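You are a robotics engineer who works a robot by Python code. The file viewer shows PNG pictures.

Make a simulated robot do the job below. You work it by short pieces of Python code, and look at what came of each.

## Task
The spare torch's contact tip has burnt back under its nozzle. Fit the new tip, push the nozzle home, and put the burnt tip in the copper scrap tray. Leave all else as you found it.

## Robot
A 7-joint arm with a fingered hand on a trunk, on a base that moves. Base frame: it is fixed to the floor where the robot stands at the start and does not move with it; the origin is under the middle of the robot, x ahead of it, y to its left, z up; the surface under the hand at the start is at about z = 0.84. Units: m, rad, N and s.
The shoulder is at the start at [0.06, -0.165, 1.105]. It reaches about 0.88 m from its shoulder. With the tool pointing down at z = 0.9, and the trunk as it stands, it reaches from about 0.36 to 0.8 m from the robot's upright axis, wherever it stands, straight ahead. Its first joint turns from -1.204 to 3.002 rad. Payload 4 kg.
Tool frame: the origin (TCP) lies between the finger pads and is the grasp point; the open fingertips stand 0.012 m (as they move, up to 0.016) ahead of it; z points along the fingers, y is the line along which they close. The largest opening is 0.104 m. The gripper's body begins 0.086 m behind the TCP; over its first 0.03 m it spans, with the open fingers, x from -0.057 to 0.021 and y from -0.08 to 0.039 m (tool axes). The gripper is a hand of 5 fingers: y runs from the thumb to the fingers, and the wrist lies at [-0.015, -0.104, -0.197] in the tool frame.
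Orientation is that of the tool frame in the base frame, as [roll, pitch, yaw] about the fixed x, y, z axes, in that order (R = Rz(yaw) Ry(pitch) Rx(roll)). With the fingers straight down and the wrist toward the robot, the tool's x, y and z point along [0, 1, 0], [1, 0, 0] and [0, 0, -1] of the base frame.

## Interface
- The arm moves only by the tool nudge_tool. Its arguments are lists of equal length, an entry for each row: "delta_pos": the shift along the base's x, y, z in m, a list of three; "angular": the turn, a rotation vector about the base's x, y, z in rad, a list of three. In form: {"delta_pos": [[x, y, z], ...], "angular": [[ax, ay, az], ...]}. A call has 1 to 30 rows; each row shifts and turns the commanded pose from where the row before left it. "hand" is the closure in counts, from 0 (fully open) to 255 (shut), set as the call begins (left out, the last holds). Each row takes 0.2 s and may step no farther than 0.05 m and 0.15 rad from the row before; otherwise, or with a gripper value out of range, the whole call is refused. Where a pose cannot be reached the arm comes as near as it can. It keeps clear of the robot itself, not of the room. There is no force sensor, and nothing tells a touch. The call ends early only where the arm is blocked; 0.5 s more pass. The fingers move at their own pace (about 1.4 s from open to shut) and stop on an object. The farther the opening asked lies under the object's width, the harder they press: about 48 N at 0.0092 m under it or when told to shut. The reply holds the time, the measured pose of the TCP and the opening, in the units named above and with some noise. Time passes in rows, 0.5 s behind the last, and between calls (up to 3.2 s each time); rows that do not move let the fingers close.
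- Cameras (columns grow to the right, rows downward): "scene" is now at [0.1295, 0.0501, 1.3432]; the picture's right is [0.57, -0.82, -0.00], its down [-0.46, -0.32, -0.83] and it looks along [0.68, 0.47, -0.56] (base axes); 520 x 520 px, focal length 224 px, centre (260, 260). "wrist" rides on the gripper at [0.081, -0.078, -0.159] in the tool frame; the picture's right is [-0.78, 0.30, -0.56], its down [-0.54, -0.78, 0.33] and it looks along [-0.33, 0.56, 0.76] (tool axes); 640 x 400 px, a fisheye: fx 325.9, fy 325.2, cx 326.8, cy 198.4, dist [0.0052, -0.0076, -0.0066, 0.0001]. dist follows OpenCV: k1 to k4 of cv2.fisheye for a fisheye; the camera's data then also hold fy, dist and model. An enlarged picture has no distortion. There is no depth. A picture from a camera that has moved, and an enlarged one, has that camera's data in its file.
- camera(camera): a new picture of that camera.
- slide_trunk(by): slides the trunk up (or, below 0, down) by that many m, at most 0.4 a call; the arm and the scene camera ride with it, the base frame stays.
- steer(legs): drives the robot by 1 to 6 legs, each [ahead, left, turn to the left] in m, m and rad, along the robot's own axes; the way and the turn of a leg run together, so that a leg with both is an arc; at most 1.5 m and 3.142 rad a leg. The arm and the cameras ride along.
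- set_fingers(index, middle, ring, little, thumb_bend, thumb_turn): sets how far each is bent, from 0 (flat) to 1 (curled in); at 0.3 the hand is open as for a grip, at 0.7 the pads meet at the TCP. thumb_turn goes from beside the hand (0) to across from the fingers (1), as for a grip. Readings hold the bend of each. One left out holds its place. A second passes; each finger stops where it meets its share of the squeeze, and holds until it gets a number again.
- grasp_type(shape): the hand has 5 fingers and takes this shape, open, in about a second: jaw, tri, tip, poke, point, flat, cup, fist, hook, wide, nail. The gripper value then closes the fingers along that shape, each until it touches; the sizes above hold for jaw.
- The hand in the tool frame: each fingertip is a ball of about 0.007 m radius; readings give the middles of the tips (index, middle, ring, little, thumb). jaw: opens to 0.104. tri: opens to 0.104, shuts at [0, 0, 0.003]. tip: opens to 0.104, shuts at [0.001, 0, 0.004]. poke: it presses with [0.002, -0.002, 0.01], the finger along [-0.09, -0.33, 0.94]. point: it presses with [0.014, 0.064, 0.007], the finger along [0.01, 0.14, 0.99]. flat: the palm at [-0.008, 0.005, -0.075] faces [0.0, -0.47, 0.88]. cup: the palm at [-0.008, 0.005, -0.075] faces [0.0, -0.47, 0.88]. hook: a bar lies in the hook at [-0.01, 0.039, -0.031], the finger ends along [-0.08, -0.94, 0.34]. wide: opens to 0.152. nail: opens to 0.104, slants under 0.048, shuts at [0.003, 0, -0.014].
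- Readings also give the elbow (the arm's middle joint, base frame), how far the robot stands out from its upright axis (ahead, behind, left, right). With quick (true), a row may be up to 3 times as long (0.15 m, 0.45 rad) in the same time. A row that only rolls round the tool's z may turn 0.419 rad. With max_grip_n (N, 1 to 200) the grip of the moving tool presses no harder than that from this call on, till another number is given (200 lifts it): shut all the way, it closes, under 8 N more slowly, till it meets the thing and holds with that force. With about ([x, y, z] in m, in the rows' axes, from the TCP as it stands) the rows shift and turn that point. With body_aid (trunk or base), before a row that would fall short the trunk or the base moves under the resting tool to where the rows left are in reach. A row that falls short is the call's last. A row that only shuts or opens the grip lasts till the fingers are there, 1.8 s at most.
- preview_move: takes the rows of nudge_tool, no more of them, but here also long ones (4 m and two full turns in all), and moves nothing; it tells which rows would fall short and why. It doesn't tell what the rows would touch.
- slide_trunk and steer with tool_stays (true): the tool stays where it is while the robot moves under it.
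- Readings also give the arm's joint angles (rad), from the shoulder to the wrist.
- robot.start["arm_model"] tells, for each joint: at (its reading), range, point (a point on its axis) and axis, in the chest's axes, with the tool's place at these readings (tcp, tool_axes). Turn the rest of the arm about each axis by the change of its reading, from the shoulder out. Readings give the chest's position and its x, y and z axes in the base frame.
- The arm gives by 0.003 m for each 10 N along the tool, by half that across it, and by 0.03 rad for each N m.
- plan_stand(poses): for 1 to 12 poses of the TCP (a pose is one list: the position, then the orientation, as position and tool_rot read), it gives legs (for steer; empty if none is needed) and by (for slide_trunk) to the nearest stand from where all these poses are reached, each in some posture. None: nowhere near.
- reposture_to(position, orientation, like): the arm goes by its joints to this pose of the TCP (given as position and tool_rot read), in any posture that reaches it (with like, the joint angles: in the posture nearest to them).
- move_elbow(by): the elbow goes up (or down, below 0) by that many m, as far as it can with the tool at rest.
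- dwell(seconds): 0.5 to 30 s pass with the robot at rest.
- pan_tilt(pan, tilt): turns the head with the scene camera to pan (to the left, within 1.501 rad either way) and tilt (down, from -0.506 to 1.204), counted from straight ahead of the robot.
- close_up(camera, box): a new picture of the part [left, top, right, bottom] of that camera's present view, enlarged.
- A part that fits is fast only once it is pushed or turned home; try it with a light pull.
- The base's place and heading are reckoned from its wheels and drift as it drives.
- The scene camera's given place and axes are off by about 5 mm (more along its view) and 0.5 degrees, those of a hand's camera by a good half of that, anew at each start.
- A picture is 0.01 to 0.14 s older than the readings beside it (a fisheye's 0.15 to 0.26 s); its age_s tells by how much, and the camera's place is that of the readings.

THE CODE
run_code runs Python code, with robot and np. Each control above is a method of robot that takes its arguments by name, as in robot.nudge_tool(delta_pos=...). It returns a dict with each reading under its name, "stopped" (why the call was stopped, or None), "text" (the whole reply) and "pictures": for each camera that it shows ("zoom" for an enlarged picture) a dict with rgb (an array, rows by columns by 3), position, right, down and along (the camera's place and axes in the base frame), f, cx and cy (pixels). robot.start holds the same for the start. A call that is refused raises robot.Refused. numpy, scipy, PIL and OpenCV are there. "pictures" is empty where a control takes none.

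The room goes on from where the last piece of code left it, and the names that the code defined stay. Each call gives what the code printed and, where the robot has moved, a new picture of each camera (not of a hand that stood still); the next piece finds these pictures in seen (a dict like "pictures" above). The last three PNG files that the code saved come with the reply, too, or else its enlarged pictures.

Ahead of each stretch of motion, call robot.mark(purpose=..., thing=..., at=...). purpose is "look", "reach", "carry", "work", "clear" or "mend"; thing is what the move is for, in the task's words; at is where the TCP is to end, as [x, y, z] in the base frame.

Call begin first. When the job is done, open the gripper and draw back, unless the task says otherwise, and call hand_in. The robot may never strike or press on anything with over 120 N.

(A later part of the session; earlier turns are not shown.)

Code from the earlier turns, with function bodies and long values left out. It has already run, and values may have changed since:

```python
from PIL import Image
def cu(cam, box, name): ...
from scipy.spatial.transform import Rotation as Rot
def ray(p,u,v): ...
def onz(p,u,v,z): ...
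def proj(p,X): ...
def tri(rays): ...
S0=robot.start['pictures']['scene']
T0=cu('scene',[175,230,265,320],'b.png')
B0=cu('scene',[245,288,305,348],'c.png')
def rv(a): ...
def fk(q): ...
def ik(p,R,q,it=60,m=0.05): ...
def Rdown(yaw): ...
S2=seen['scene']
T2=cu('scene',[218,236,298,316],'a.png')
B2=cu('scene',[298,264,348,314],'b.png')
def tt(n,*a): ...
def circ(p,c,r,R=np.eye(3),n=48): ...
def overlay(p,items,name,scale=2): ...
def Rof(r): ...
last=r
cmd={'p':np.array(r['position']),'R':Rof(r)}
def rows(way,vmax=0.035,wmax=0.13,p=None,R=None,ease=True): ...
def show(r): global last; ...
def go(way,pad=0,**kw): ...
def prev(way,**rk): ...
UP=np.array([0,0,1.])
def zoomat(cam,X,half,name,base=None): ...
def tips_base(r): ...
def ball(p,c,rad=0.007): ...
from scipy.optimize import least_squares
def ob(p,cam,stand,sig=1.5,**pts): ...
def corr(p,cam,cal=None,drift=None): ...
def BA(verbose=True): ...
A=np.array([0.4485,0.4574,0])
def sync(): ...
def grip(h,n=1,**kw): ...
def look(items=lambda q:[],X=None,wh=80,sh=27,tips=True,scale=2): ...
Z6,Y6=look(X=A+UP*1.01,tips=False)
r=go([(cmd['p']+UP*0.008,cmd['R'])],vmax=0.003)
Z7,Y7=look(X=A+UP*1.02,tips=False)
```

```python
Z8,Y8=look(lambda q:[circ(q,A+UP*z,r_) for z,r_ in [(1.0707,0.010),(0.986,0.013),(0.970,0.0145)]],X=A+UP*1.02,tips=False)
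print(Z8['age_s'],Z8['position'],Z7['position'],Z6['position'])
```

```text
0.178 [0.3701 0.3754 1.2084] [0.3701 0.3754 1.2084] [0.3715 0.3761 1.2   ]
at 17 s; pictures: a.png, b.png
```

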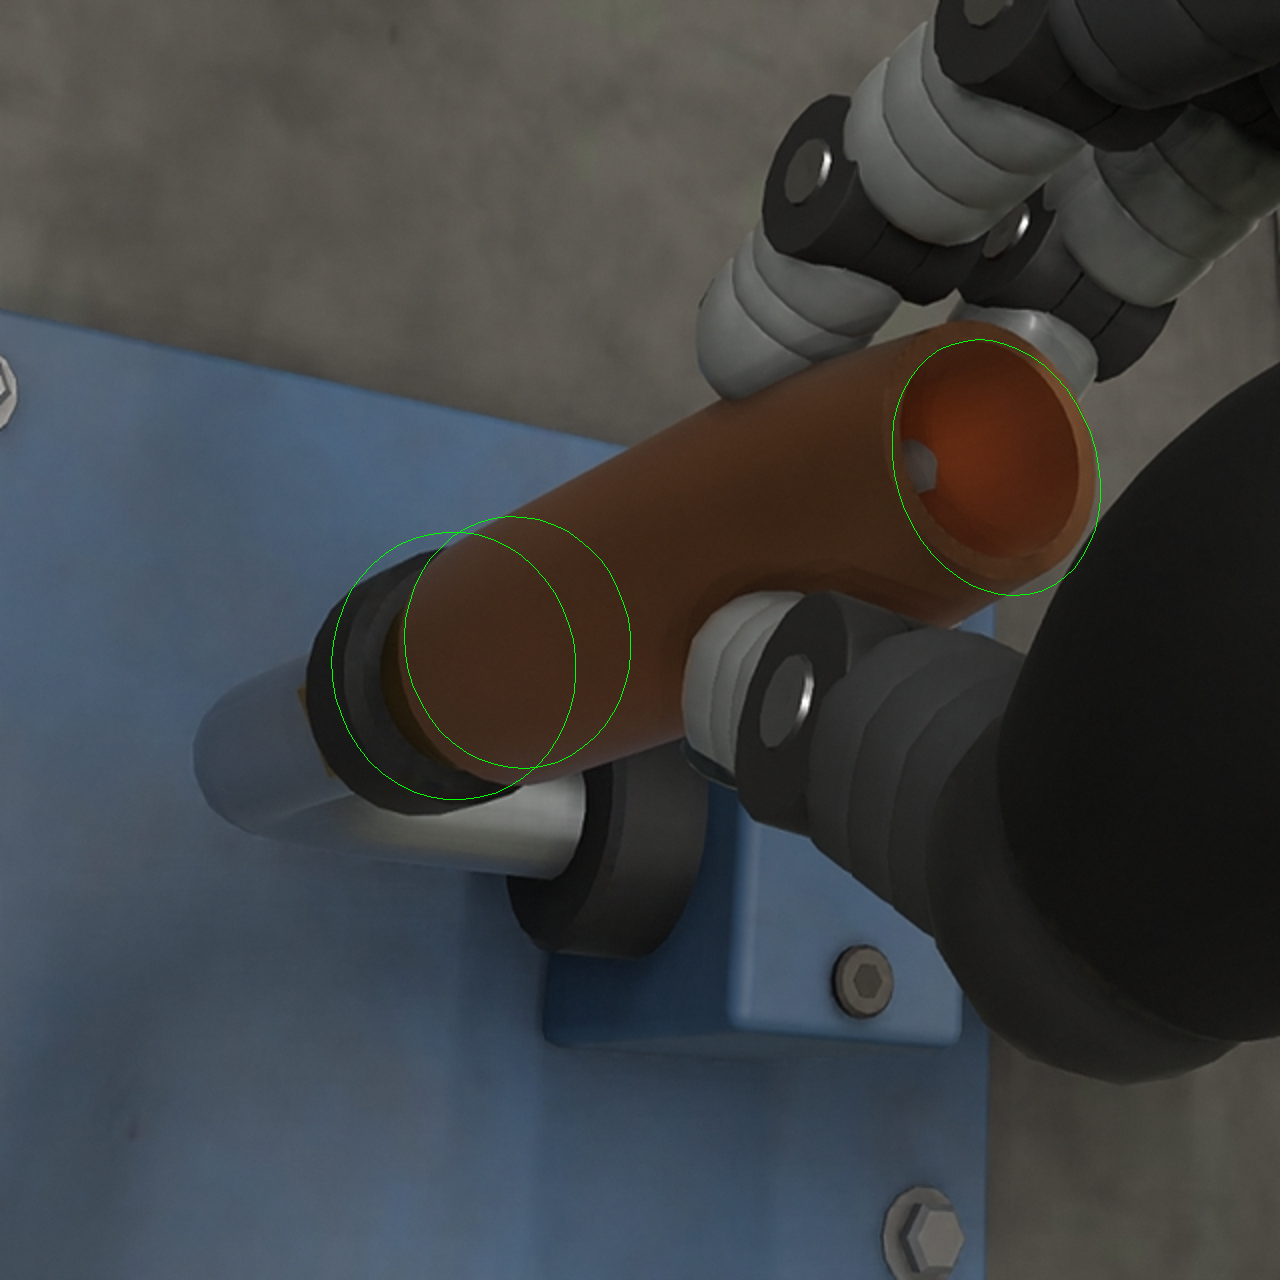

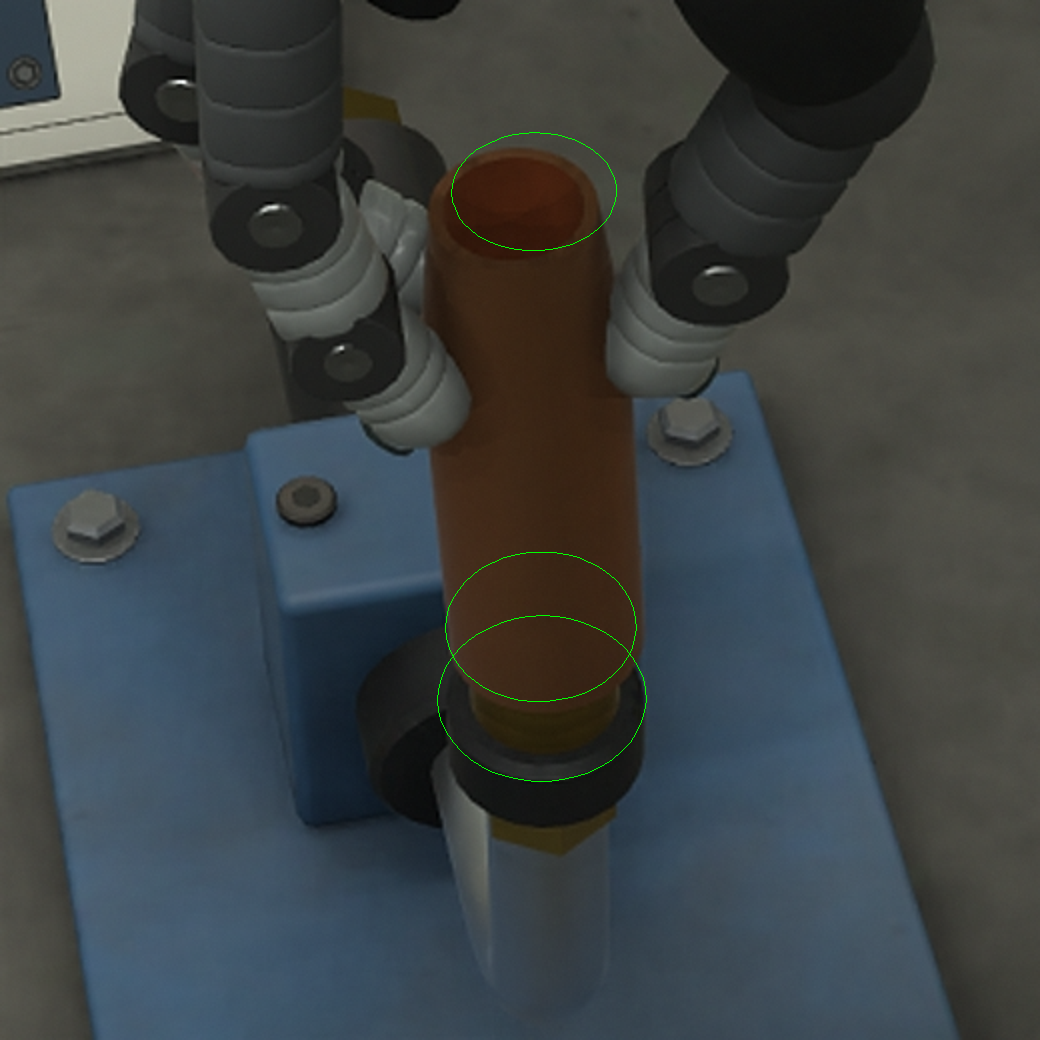

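```python
r=go([(cmd['p']+UP*0.03,cmd['R'],0.006),(cmd['p']+UP*0.082,cmd['R'],0.011)],pad=1);print(r['fingertips'])
Z9,Y9=look(X=A+UP*1.06,wh=100,sh=40,tips=False)
Y9b=zoomat('scene',A+UP*1.01,20,'c.png')
```

```text
t 18.9 stop None pos [0.4489 0.4574 1.1296] err [ 0.0004  0.0005 -0.0007] yaw 1.598 rerr [-0.0009 -0.002  -0.004 ] w 0.0098
  q [1.094, 0.689, -0.604, 1.874, 1.552, -1.651, -0.26] elbow [0.3697, 0.1263, 1.1252] bend [0.64, 0.65, 1.0, 1.0, 0.62, 1.0]
[[0.01, 0.0139, 0.0042], [-0.0097, 0.0134, 0.0042], [-0.025, -0.0041, -0.0657], [-0.037, -0.0052, -0.0709], [0.0034, -0.0157, 0.0025]]
at 19 s; pictures: scene, wrist, a.png, b.png, c.png
```

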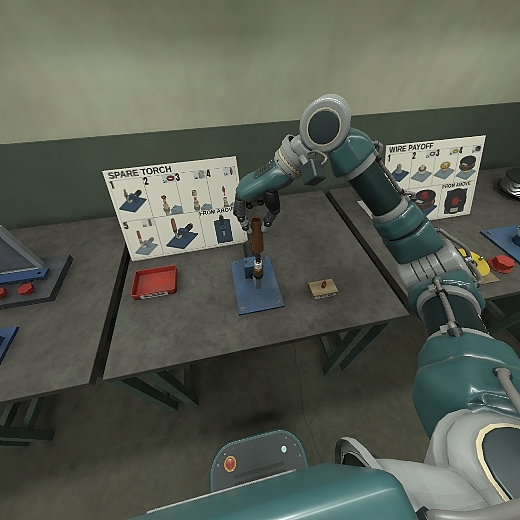

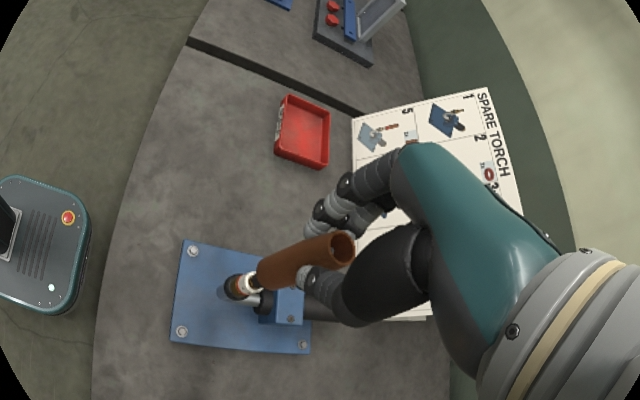

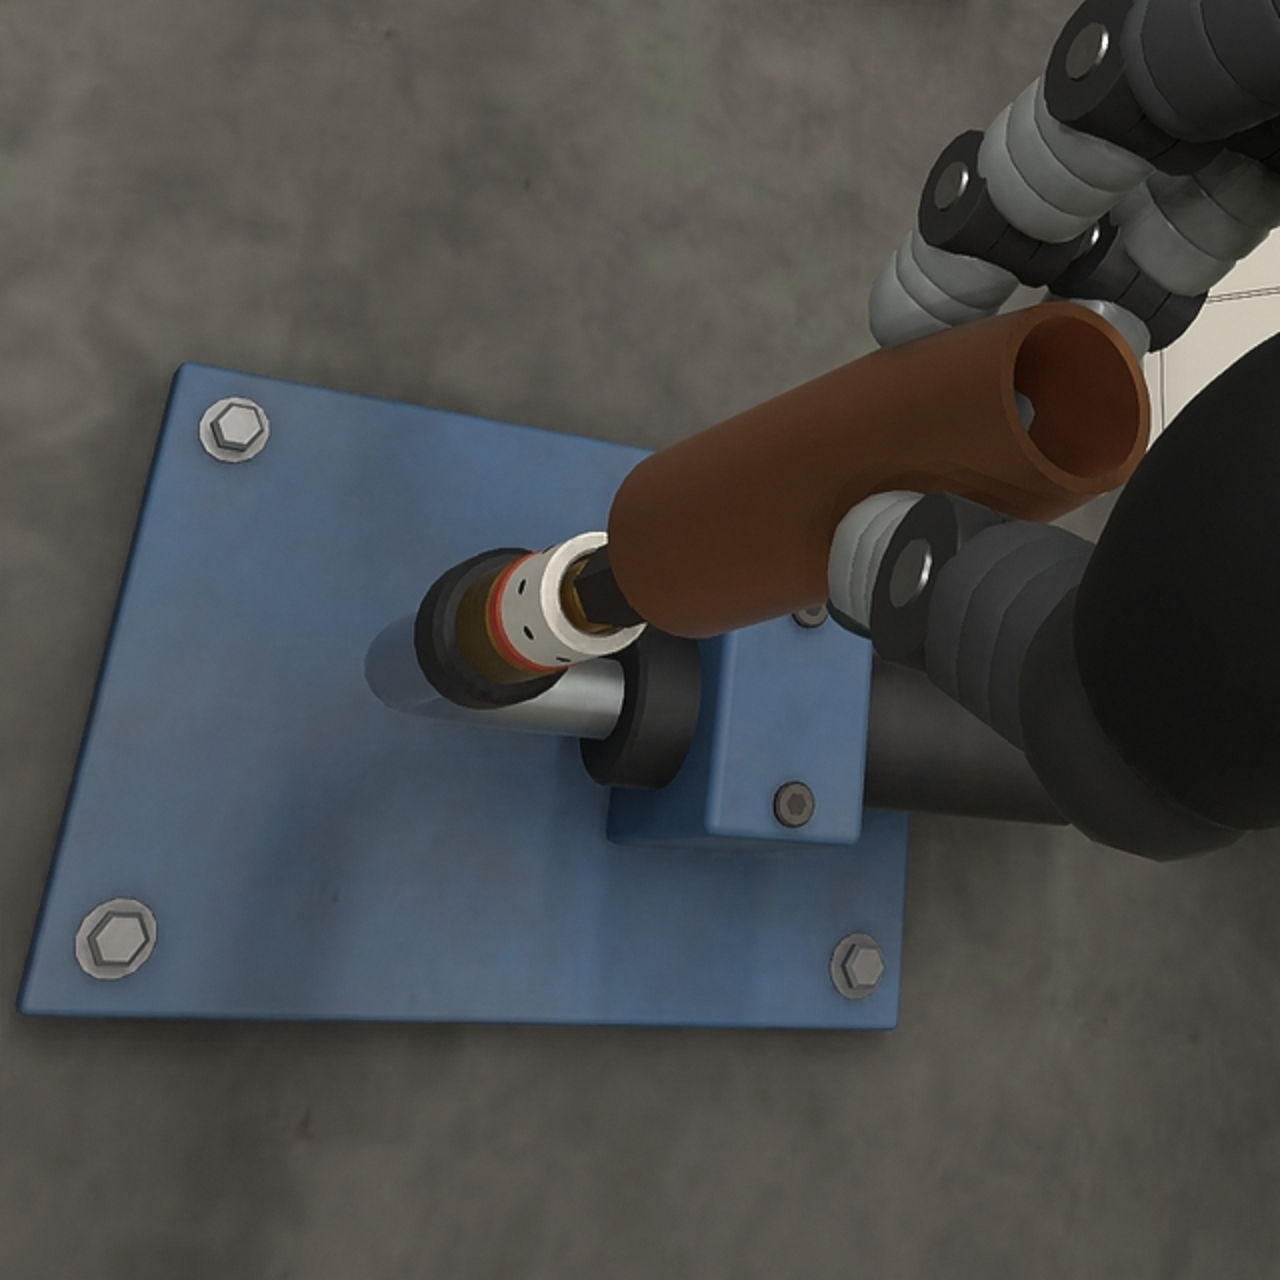

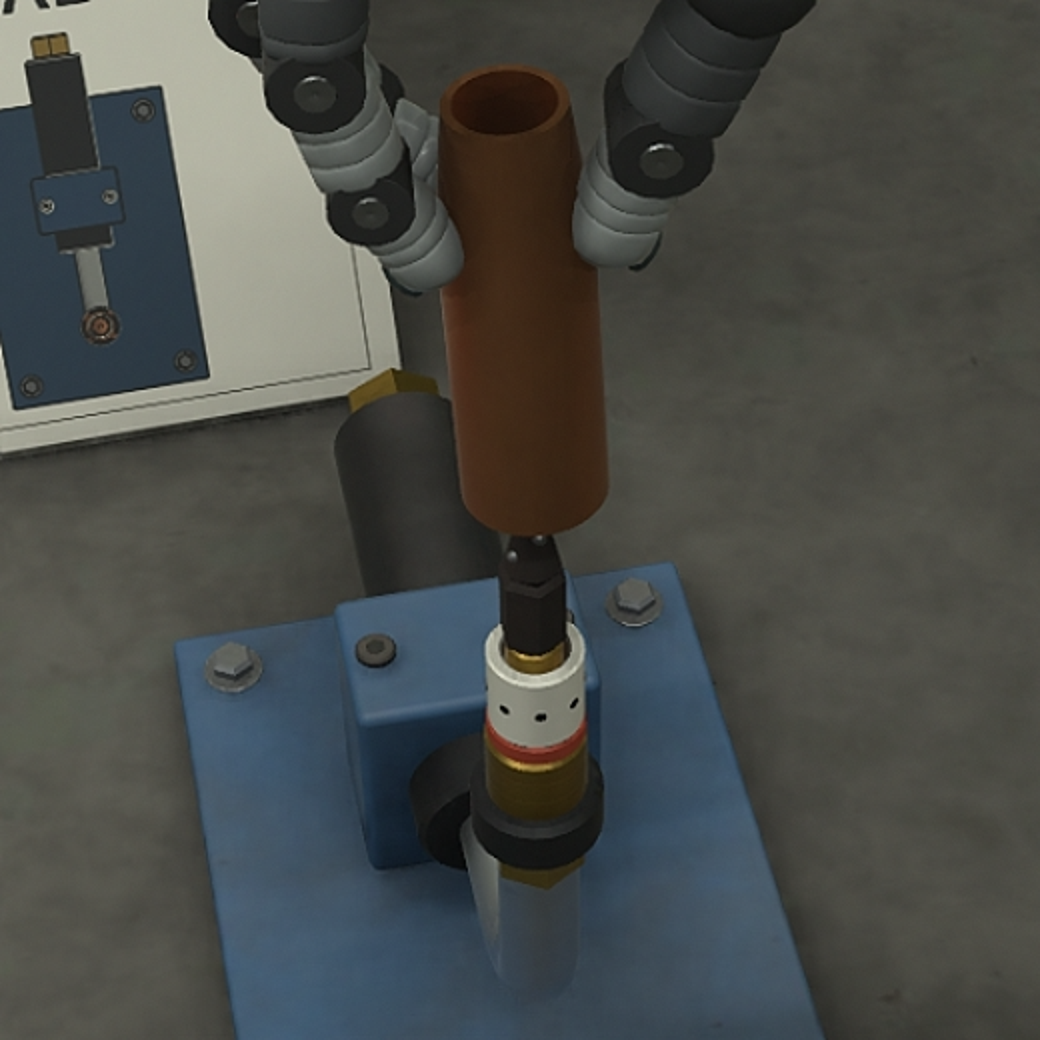

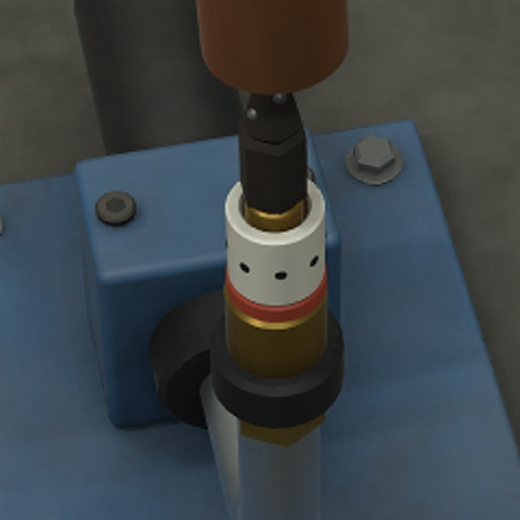

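```python
def axR(a):
    z=np.array([a[0],a[1],1.]);z/=np.linalg.norm(z);x=np.cross([0,1,0],z);x/=np.linalg.norm(x);return np.c_[x,np.cross(z,x),z]
def rimres(q,c,R,rad,u,v):
    P=np.array(circ(q,c,rad,R,120))
    a=P[:-1];b=P[1:];w=np.array([u,v]);t=np.clip(((w-a)*(b-a)).sum(1)/((b-a)**2).sum(1),0,1)
    d=np.linalg.norm(a+t[:,None]*(b-a)-w,axis=1);i=d.argmin()
    s=np.sign(np.linalg.norm(w-P.mean(0))-np.linalg.norm(a[i]+t[i]*(b[i]-a[i])-P.mean(0)))
    return s*d[i]
qw,qs=corr(Z9,'w'),corr(Y9,'s')
def f(x):
    R=axR(x[3:5]);b=x[:3];t=b+R[:,2]*x[5]
    o=list(proj(qs,t)-np.array([505,101])/2)+list(proj(qw,t)-np.array([1075,397])/2)
    for u,v in [(462,490),(608,490),(535,535),(485,522),(585,522)]: o.append(rimres(qs,b,R,x[6],u/2,v/2))
    for u,v in [(608,535),(692,638),(625,478),(632,605)]: o.append(rimres(qw,b,R,x[6],u/2,v/2))
    return o
s=least_squares(f,[0.4485,0.4574,1.066,0,0,0.085,0.013],x_scale=[.001]*3+[.01]*2+[.001]*2);print(s.x,s.fun)
nzfit=s.x
R=axR(s.x[3:5])
overlay(qw,[circ(qw,s.x[:3],s.x[6],R),circ(qw,s.x[:3]+R[:,2]*s.x[5],0.0102,R)],'a.png')
overlay(qs,[circ(qs,s.x[:3],s.x[6],R),circ(qs,s.x[:3]+R[:,2]*s.x[5],0.0102,R)],'b.png')
print(cmd)
# table height from plate corners and block
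for n,a in dict(pfl=[(T0,56,464),(T2,139,517)],pfr=[(T0,308,518),(T2,434,461)],kb=[(B0,128,323),(B2,154,378)]).items():
    print(n,tri([ray(corr(a[0][0],'s',None,[0.0004,0.0071,0.0003]),*a[0][1:]),ray(corr(a[1][0],'s'),*a[1][1:])]))
```

```text
[0.4442 0.4556 1.0644 0.0512 0.0572 0.0835 0.0135] [ 0.5579  0.6291  0.4708 -0.282   0.0755 -1.0013 -0.0843 -0.4394  0.4793
 -0.0118  0.3235  0.2145  0.2012]
{'p': array([0.4485, 0.4569, 1.1303]), 'R': array([[-0.9995, -0.0316, -0.0041],
       [-0.0316,  0.9995,  0.0035],
       [ 0.004 ,  0.0036, -1.    ]])}
pfl (array([0.3789, 0.505 , 0.8437]), [np.float64(0.00024502996891477053), np.float64(0.0002450299689147572)])
pfr (array([0.4247, 0.3753, 0.8444]), [np.float64(5.9105303917349604e-05), np.float64(5.910530391721373e-05)])
kb (array([0.4588, 0.2914, 0.8442]), [np.float64(0.00011954081866484766), np.float64(0.00011954081866469392)])
at 19 s; pictures: a.png, b.png
```

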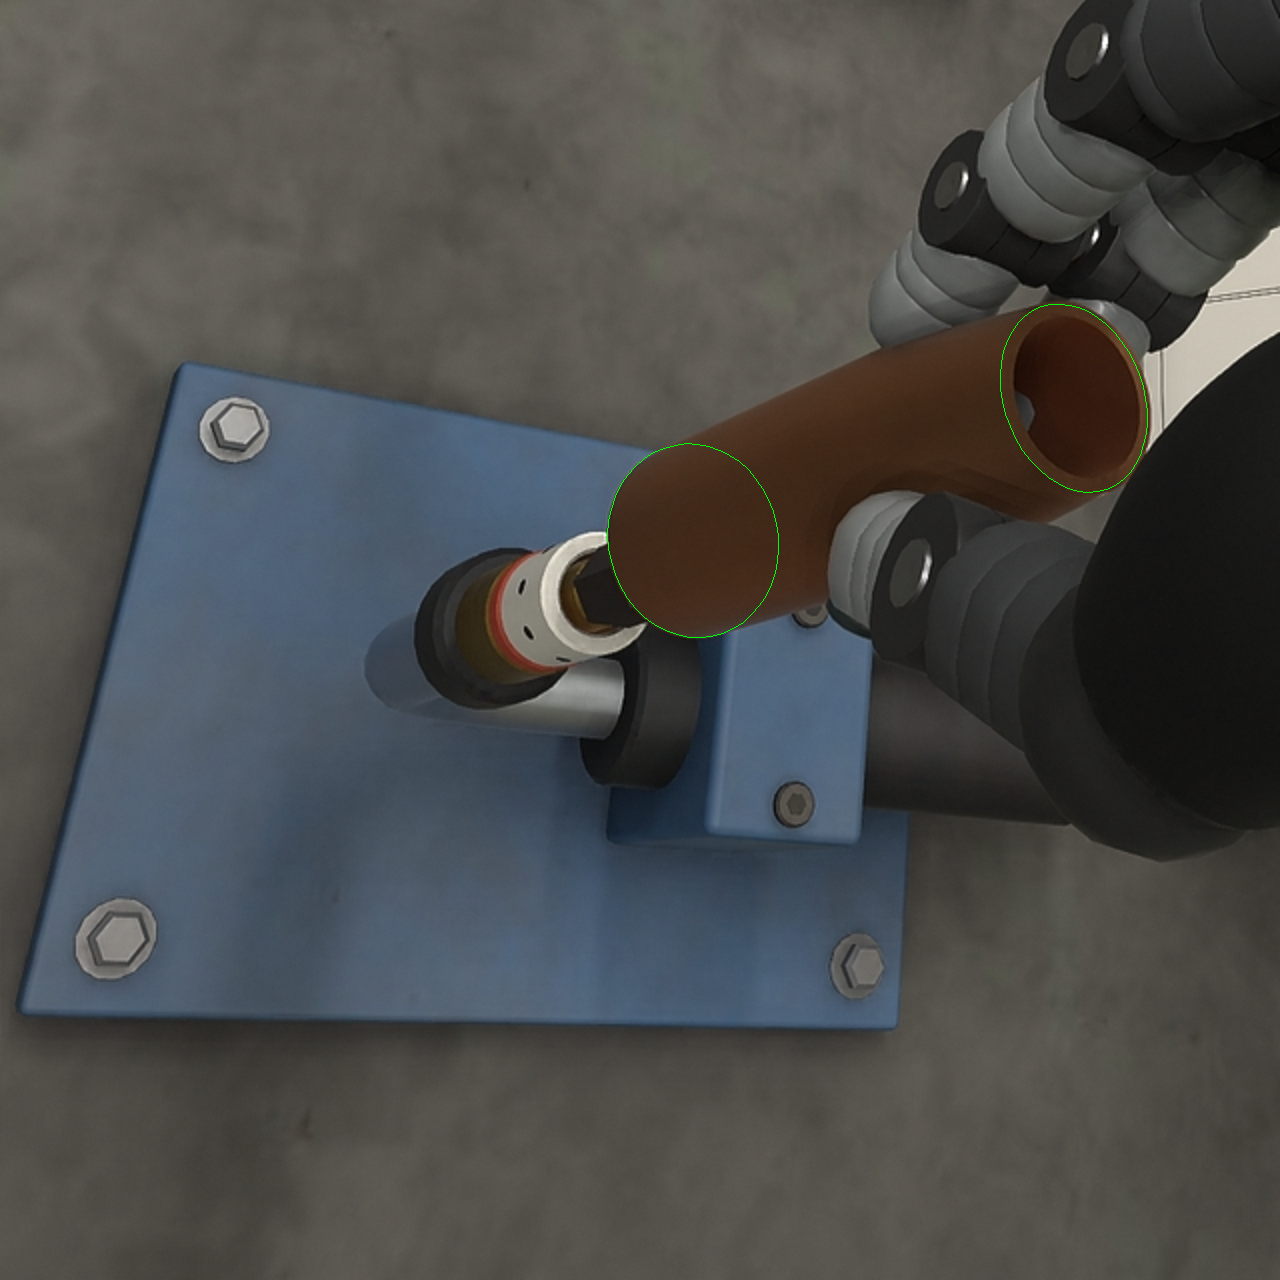

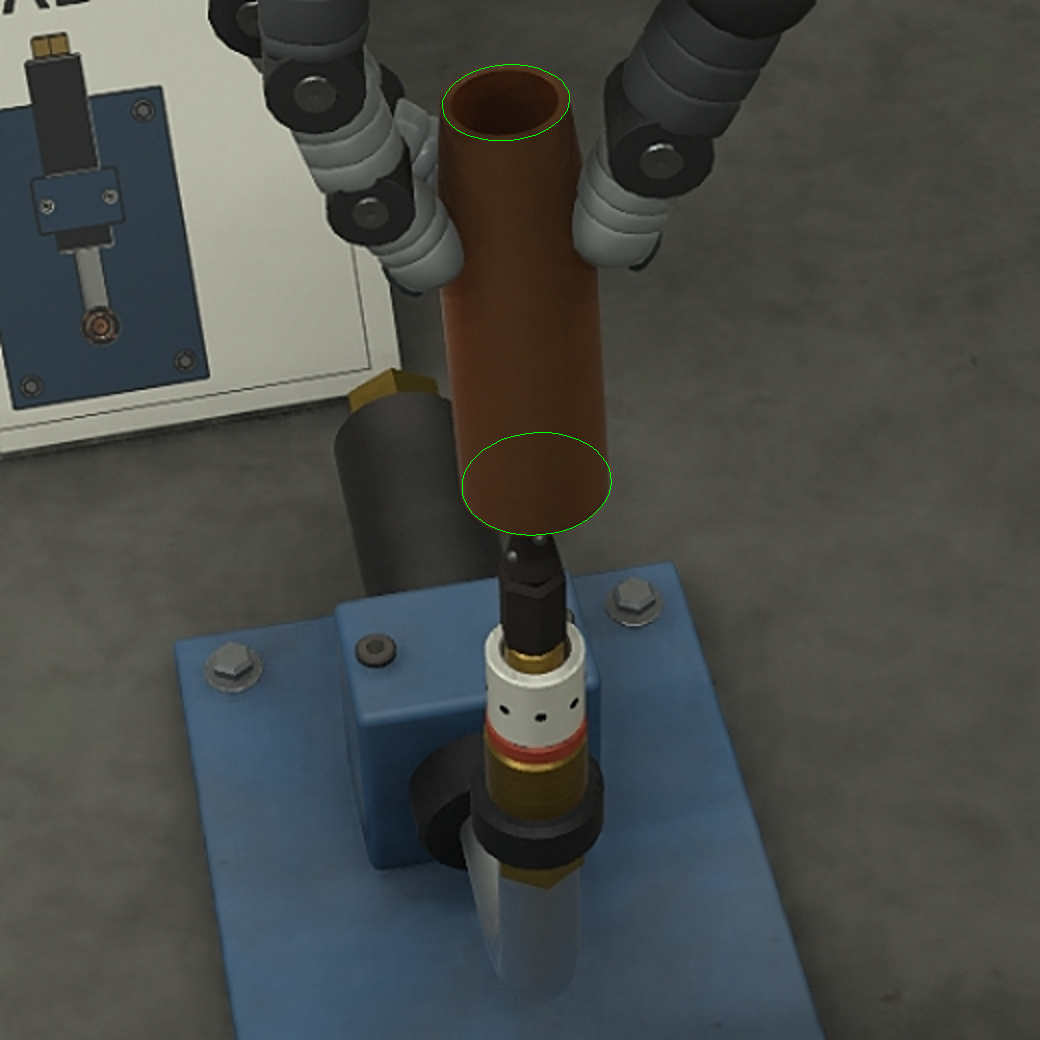

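```python
NP=np.array([0.587,0.351,0])
b_tool=cmd['R'].T@(nzfit[:3]-cmd['p']);a_tool=cmd['R'].T@axR(nzfit[3:5])[:,2]
Rn=rv(np.cross(axR(nzfit[3:5])[:,2],UP))@cmd['R']
def tcp_for(b,R,bt): return np.array(b)-R@bt
robot.mark(purpose='carry',thing='nozzle',at=tcp_for(NP+UP*0.843,Rn,b_tool).tolist())
p0=cmd['p'].copy();pe=tcp_for(NP+UP*0.853,Rn,b_tool)
def bez(P,n,R0,R1,rfrac=0.7):
    P=[np.array(x,float) for x in P];out=[];a=Rot.from_matrix(R1@R0.T).as_rotvec()
    for i in range(1,n+1):
        t=i/n;t=0.5*t+0.5*(3*t*t-2*t**3);Q=P
        while len(Q)>1: Q=[(1-t)*Q[k]+t*Q[k+1] for k in range(len(Q)-1)]
        out.append((Q[0],rv(a*min(1,i/n/rfrac))@R0,0.05))
    return out
way=bez([p0,p0+[0.06,-0.07,0.01],pe+UP*0.15,pe],12,cmd['R'],Rn)
r=go(way,pad=1,wmax=0.149);print(r['fingertips'])
Z10,Y10=look(lambda q:[circ(q,NP+UP*0.853,0.0135),circ(q,NP+UP*0.9365,0.0102),circ(q,NP+UP*0.843,0.0135)],X=NP+UP*0.89,tips=False)
```

```text
t 21.9 stop None pos [0.5902 0.3479 0.9185] err [ 0.0022 -0.0006 -0.0005] yaw 1.604 rerr [-0.0024 -0.0023  0.0001] w 0.0002
  q [0.754, 0.771, -0.553, 1.34, 1.52, -1.361, -1.077] elbow [0.3152, 0.0825, 1.0615] bend [0.79, 0.73, 1.0, 1.0, 0.86, 1.0]
[[0.0022, -0.0212, -0.0086], [-0.0093, -0.0008, 0.0007], [-0.025, -0.0041, -0.0657], [-0.037, -0.0052, -0.0709], [-0.0169, 0.0215, -0.0142]]
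at 23 s; pictures: scene, wrist, a.png, b.png
```

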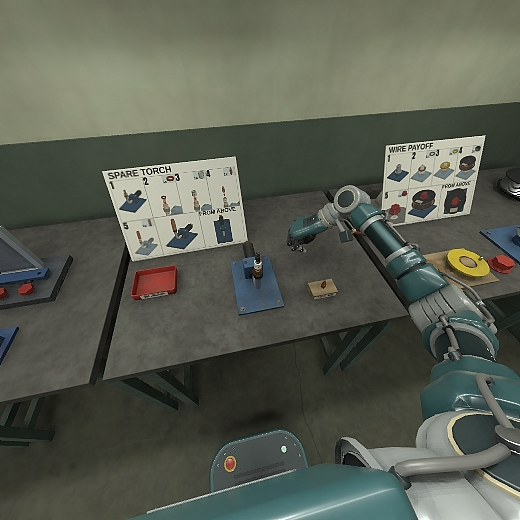

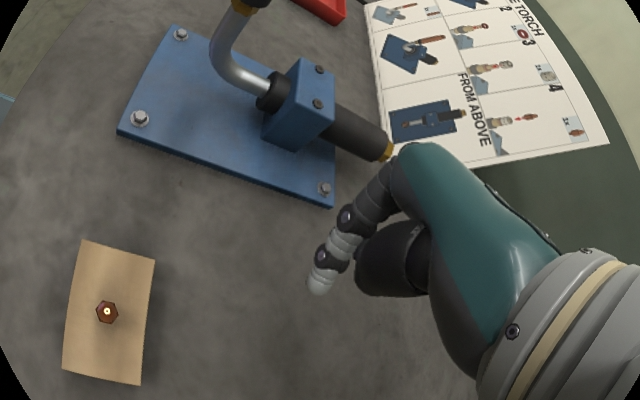

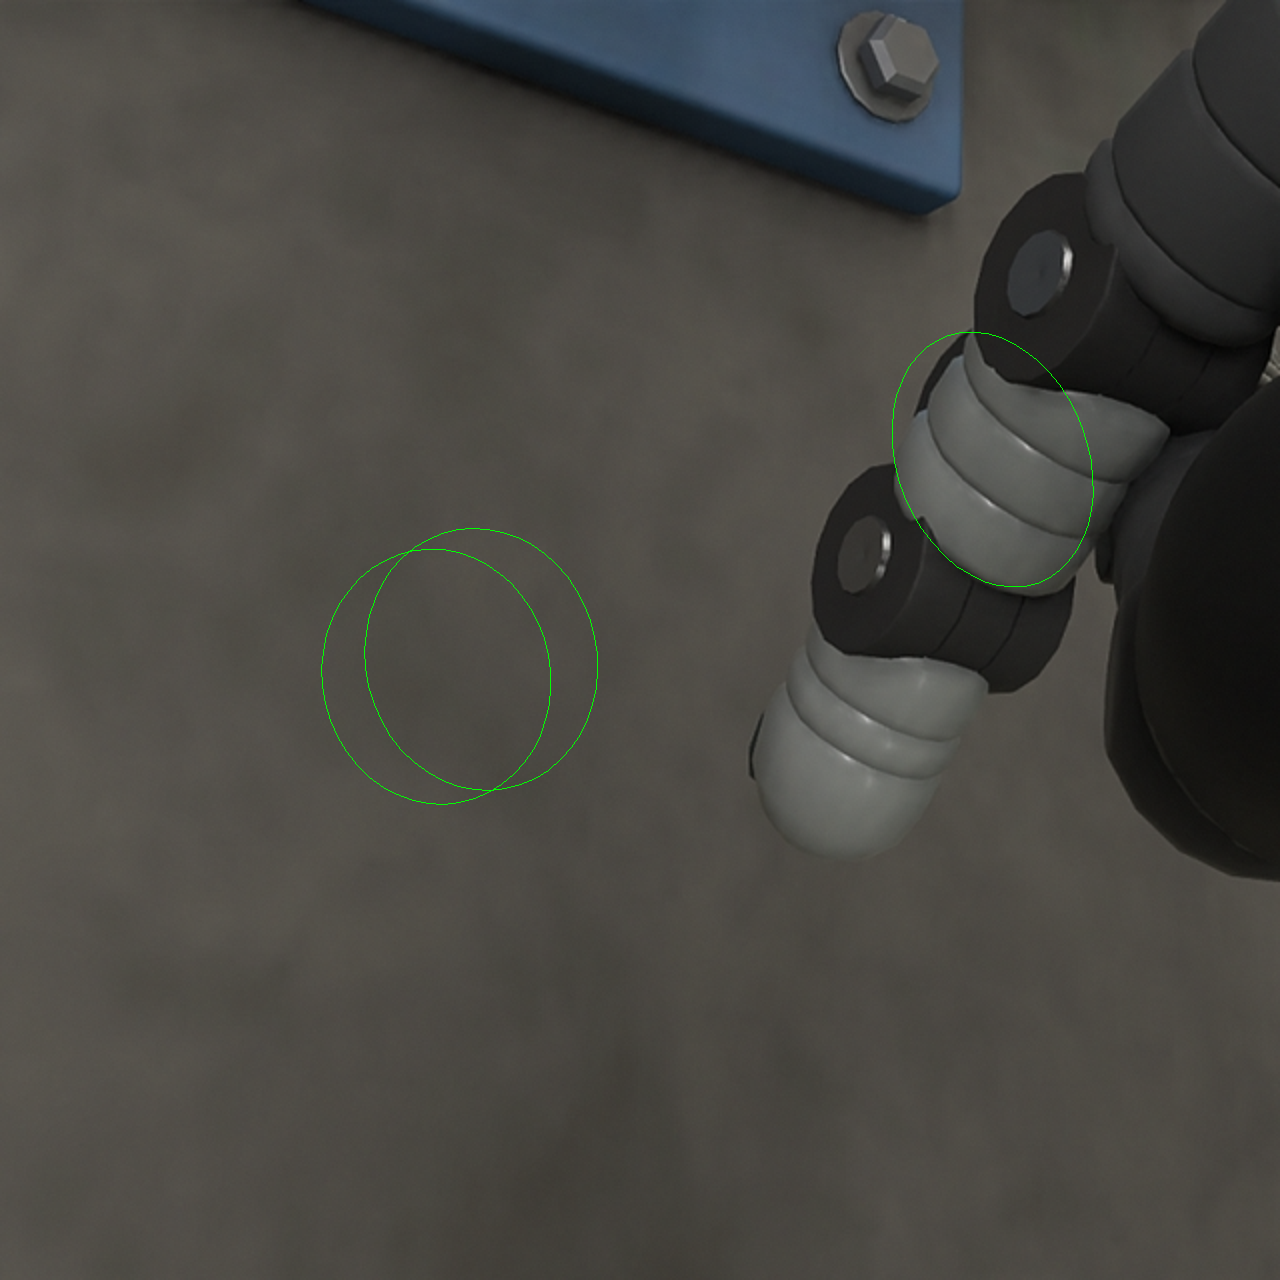

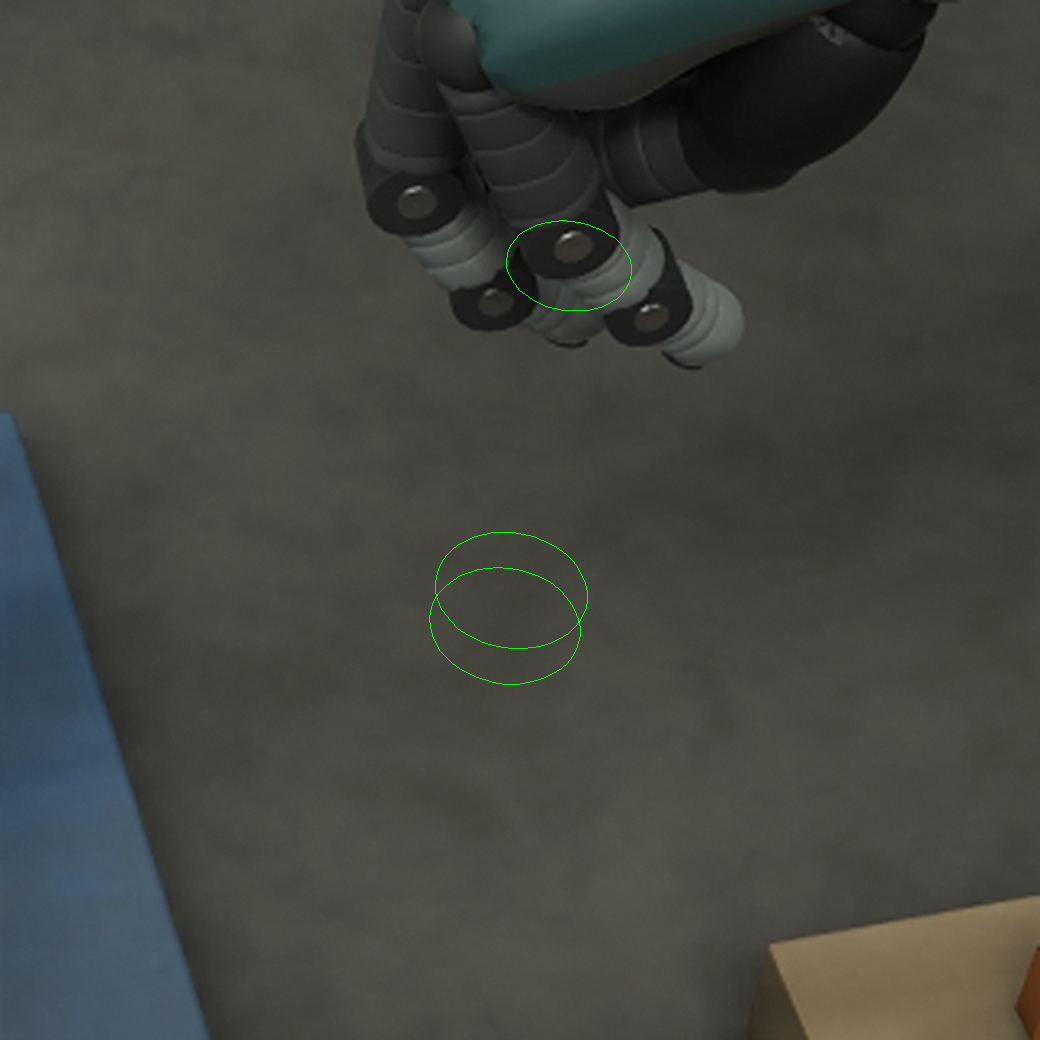

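```python
cu('scene',[90,170,290,370],'a.png');cu('scene',[270,160,470,360],'b.png');cu('scene',[170,300,410,520],'c.png')
```

```text
at 26 s; pictures: a.png, b.png, c.png
```

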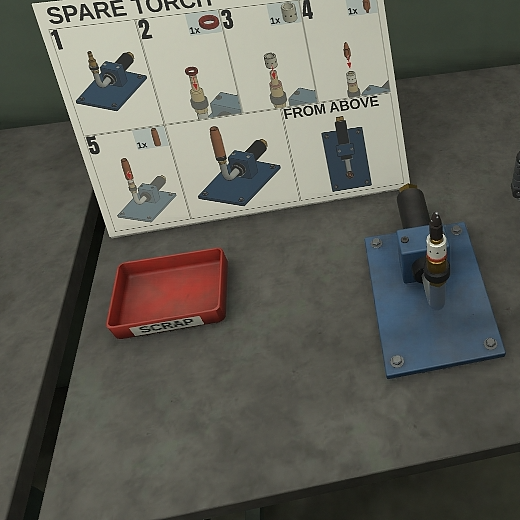

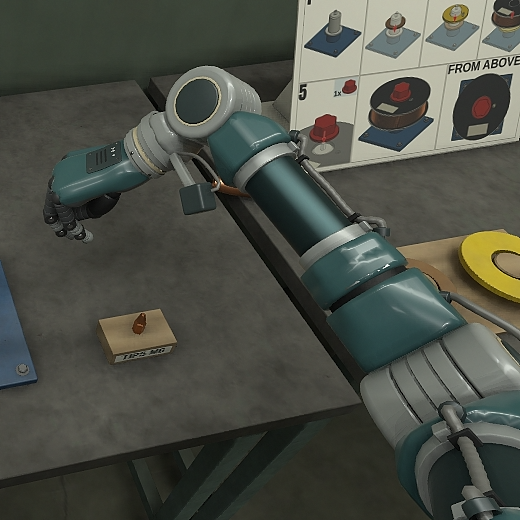

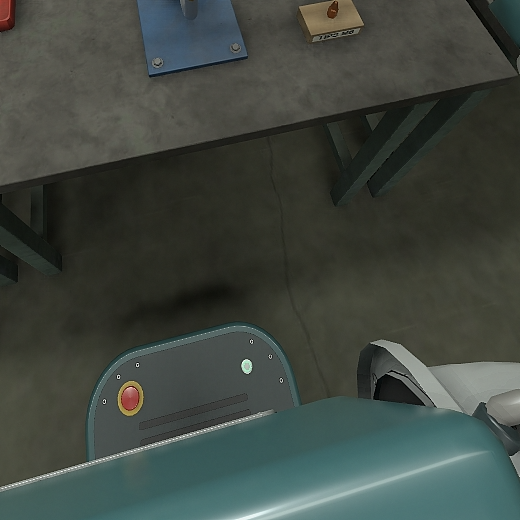

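```python
G1=cu('scene',[335,210,381,256],'a.png')
print(onz(corr(G1,'s'),260,260,0.856))
w=robot.camera(camera='wrist')['pictures']['wrist'];Image.fromarray(w['rgb']).save('b.png')
s_=robot.camera(camera='scene')['pictures']['scene'];Image.fromarray(s_['rgb']).resize((1040,1040)).save('c.png')
```

```text
[0.7761 0.113  0.856 ]
at 28 s; pictures: a.png, b.png, c.png
```

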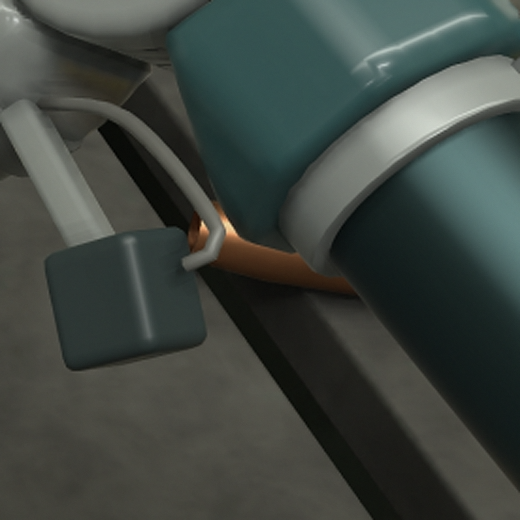

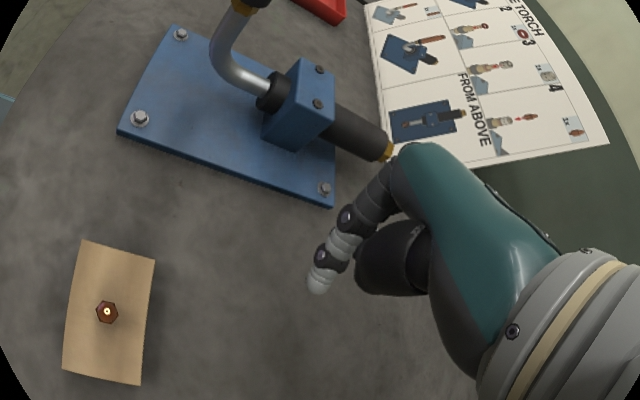

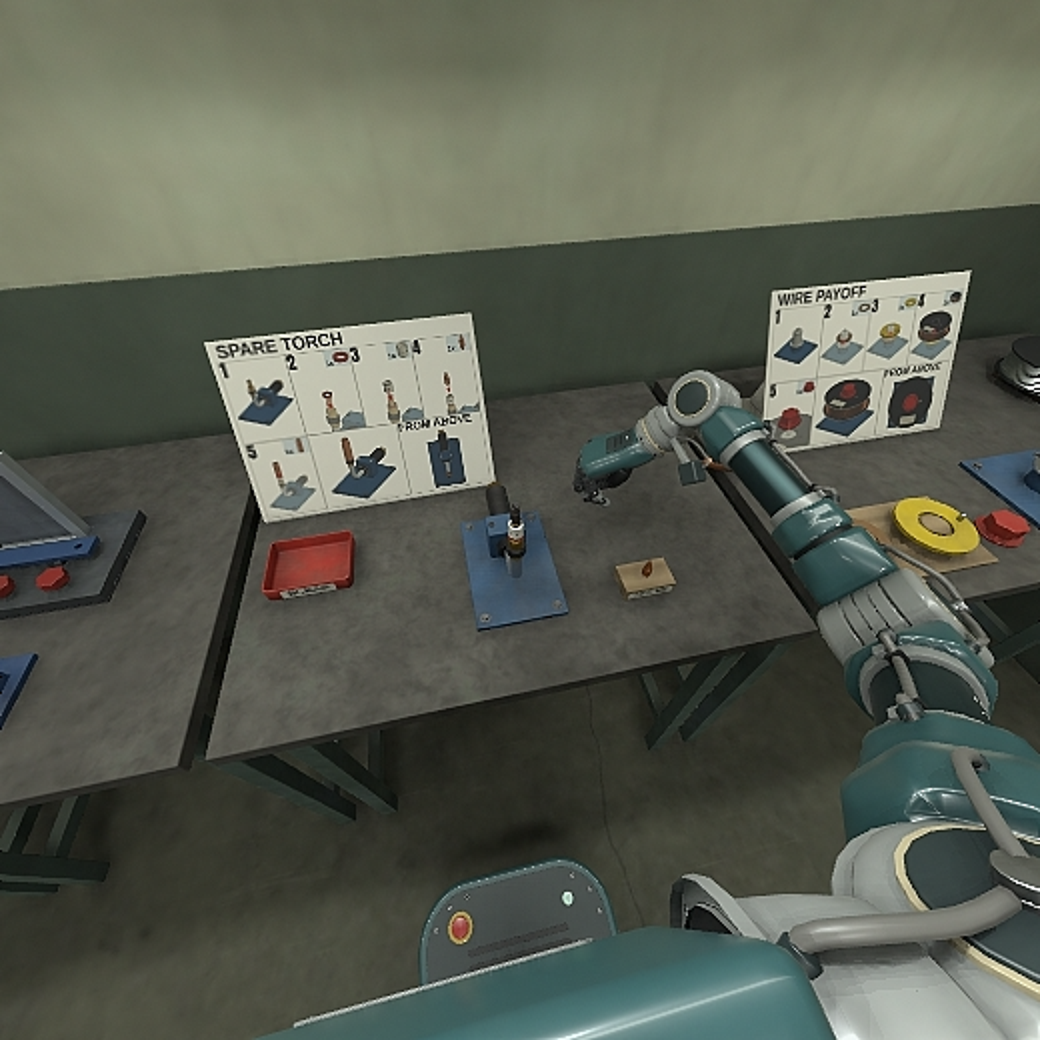

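```python
G2=cu('scene',[335,210,381,256],'a.png')
print(np.abs(G2['rgb'].astype(float)-G1['rgb']).mean())
q=corr(G2,'s')
print(onz(q,200,228,0.856),onz(q,350,270,0.856))
print('edge own',onz(q,100,132,0.843),onz(q,372,519,0.843),'edge other',onz(q,300,292,0.843),onz(q,478,519,0.843))
```

```text
0.8205547337278106
[0.7902 0.1312 0.856 ] [0.7749 0.0834 0.856 ]
edge own [0.8549 0.1547 0.843 ] [0.6709 0.0894 0.843 ] edge other [0.7763 0.0954 0.843 ] [0.6753 0.056  0.843 ]
at 30 s; pictures: a.png
```

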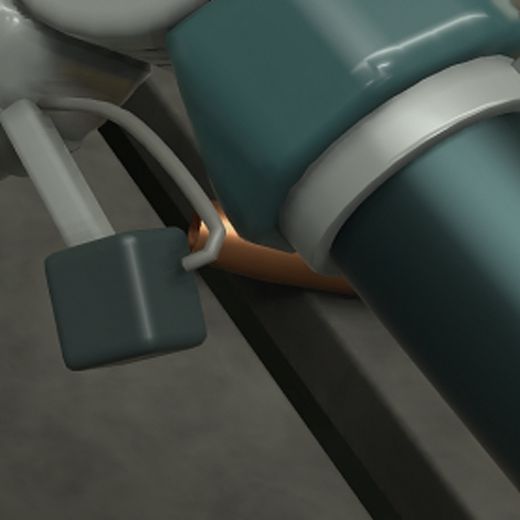

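```python
G3=cu('scene',[335,210,381,256],'a.png')
def edge(G):
    a=G['rgb'].astype(float);m=np.clip((a[...,0]-a[...,2]-15)/30,0,1)[190:310,180:370]
    yy,xx=np.mgrid[190:310,180:370];return m.sum(),(m*xx).sum()/m.sum(),(m*yy).sum()/m.sum()
for G in (G1,G2,G3): print(edge(G))
S0c=corr(S0,'s',None,[0.0004,0.0071,0.0003])
Pb=cu('scene',[365,135,465,235],'b.png')
S2c=corr(S2,'s')
print('board bl',onz(S0c,396,290,0.843),'foot back',onz(S0c,383,258,0.843))
print('board top left',tri([ray(S0c,408,196),ray(S2c,386,145.5)]))
```

```text
(np.float64(3291.6000000000004), np.float64(253.92563900028352), np.float64(253.4688094948758))
(np.float64(3295.9333333333334), np.float64(253.87469406743662), np.float64(253.45265883209612))
(np.float64(3292.6333333333337), np.float64(253.85108170765042), np.float64(253.4388584618188))
board bl [0.8279 0.008  0.843 ] foot back [1.0042 0.0796 0.843 ]
board top left (array([0.9627, 0.0728, 1.1058]), [np.float64(0.0023802621241841714), np.float64(0.002380262124184106)])
at 33 s; pictures: a.png, b.png
```

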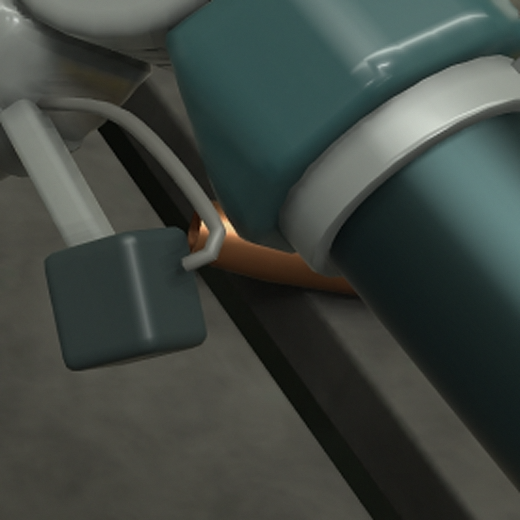

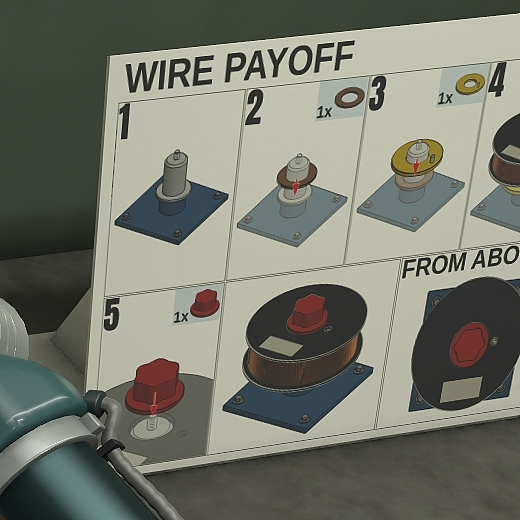

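```python
Z11=cu('wrist',[45,230,205,390],'a.png')
Z11b=cu('wrist',[110,10,350,250],'b.png')
Y11=zoomat('scene',A+UP*1.02,14,'c.png')
Image.fromarray(Y11['rgb']).resize((1040,1040),Image.BICUBIC).save('c.png')
```

```text
at 36 s; pictures: a.png, b.png, c.png
```

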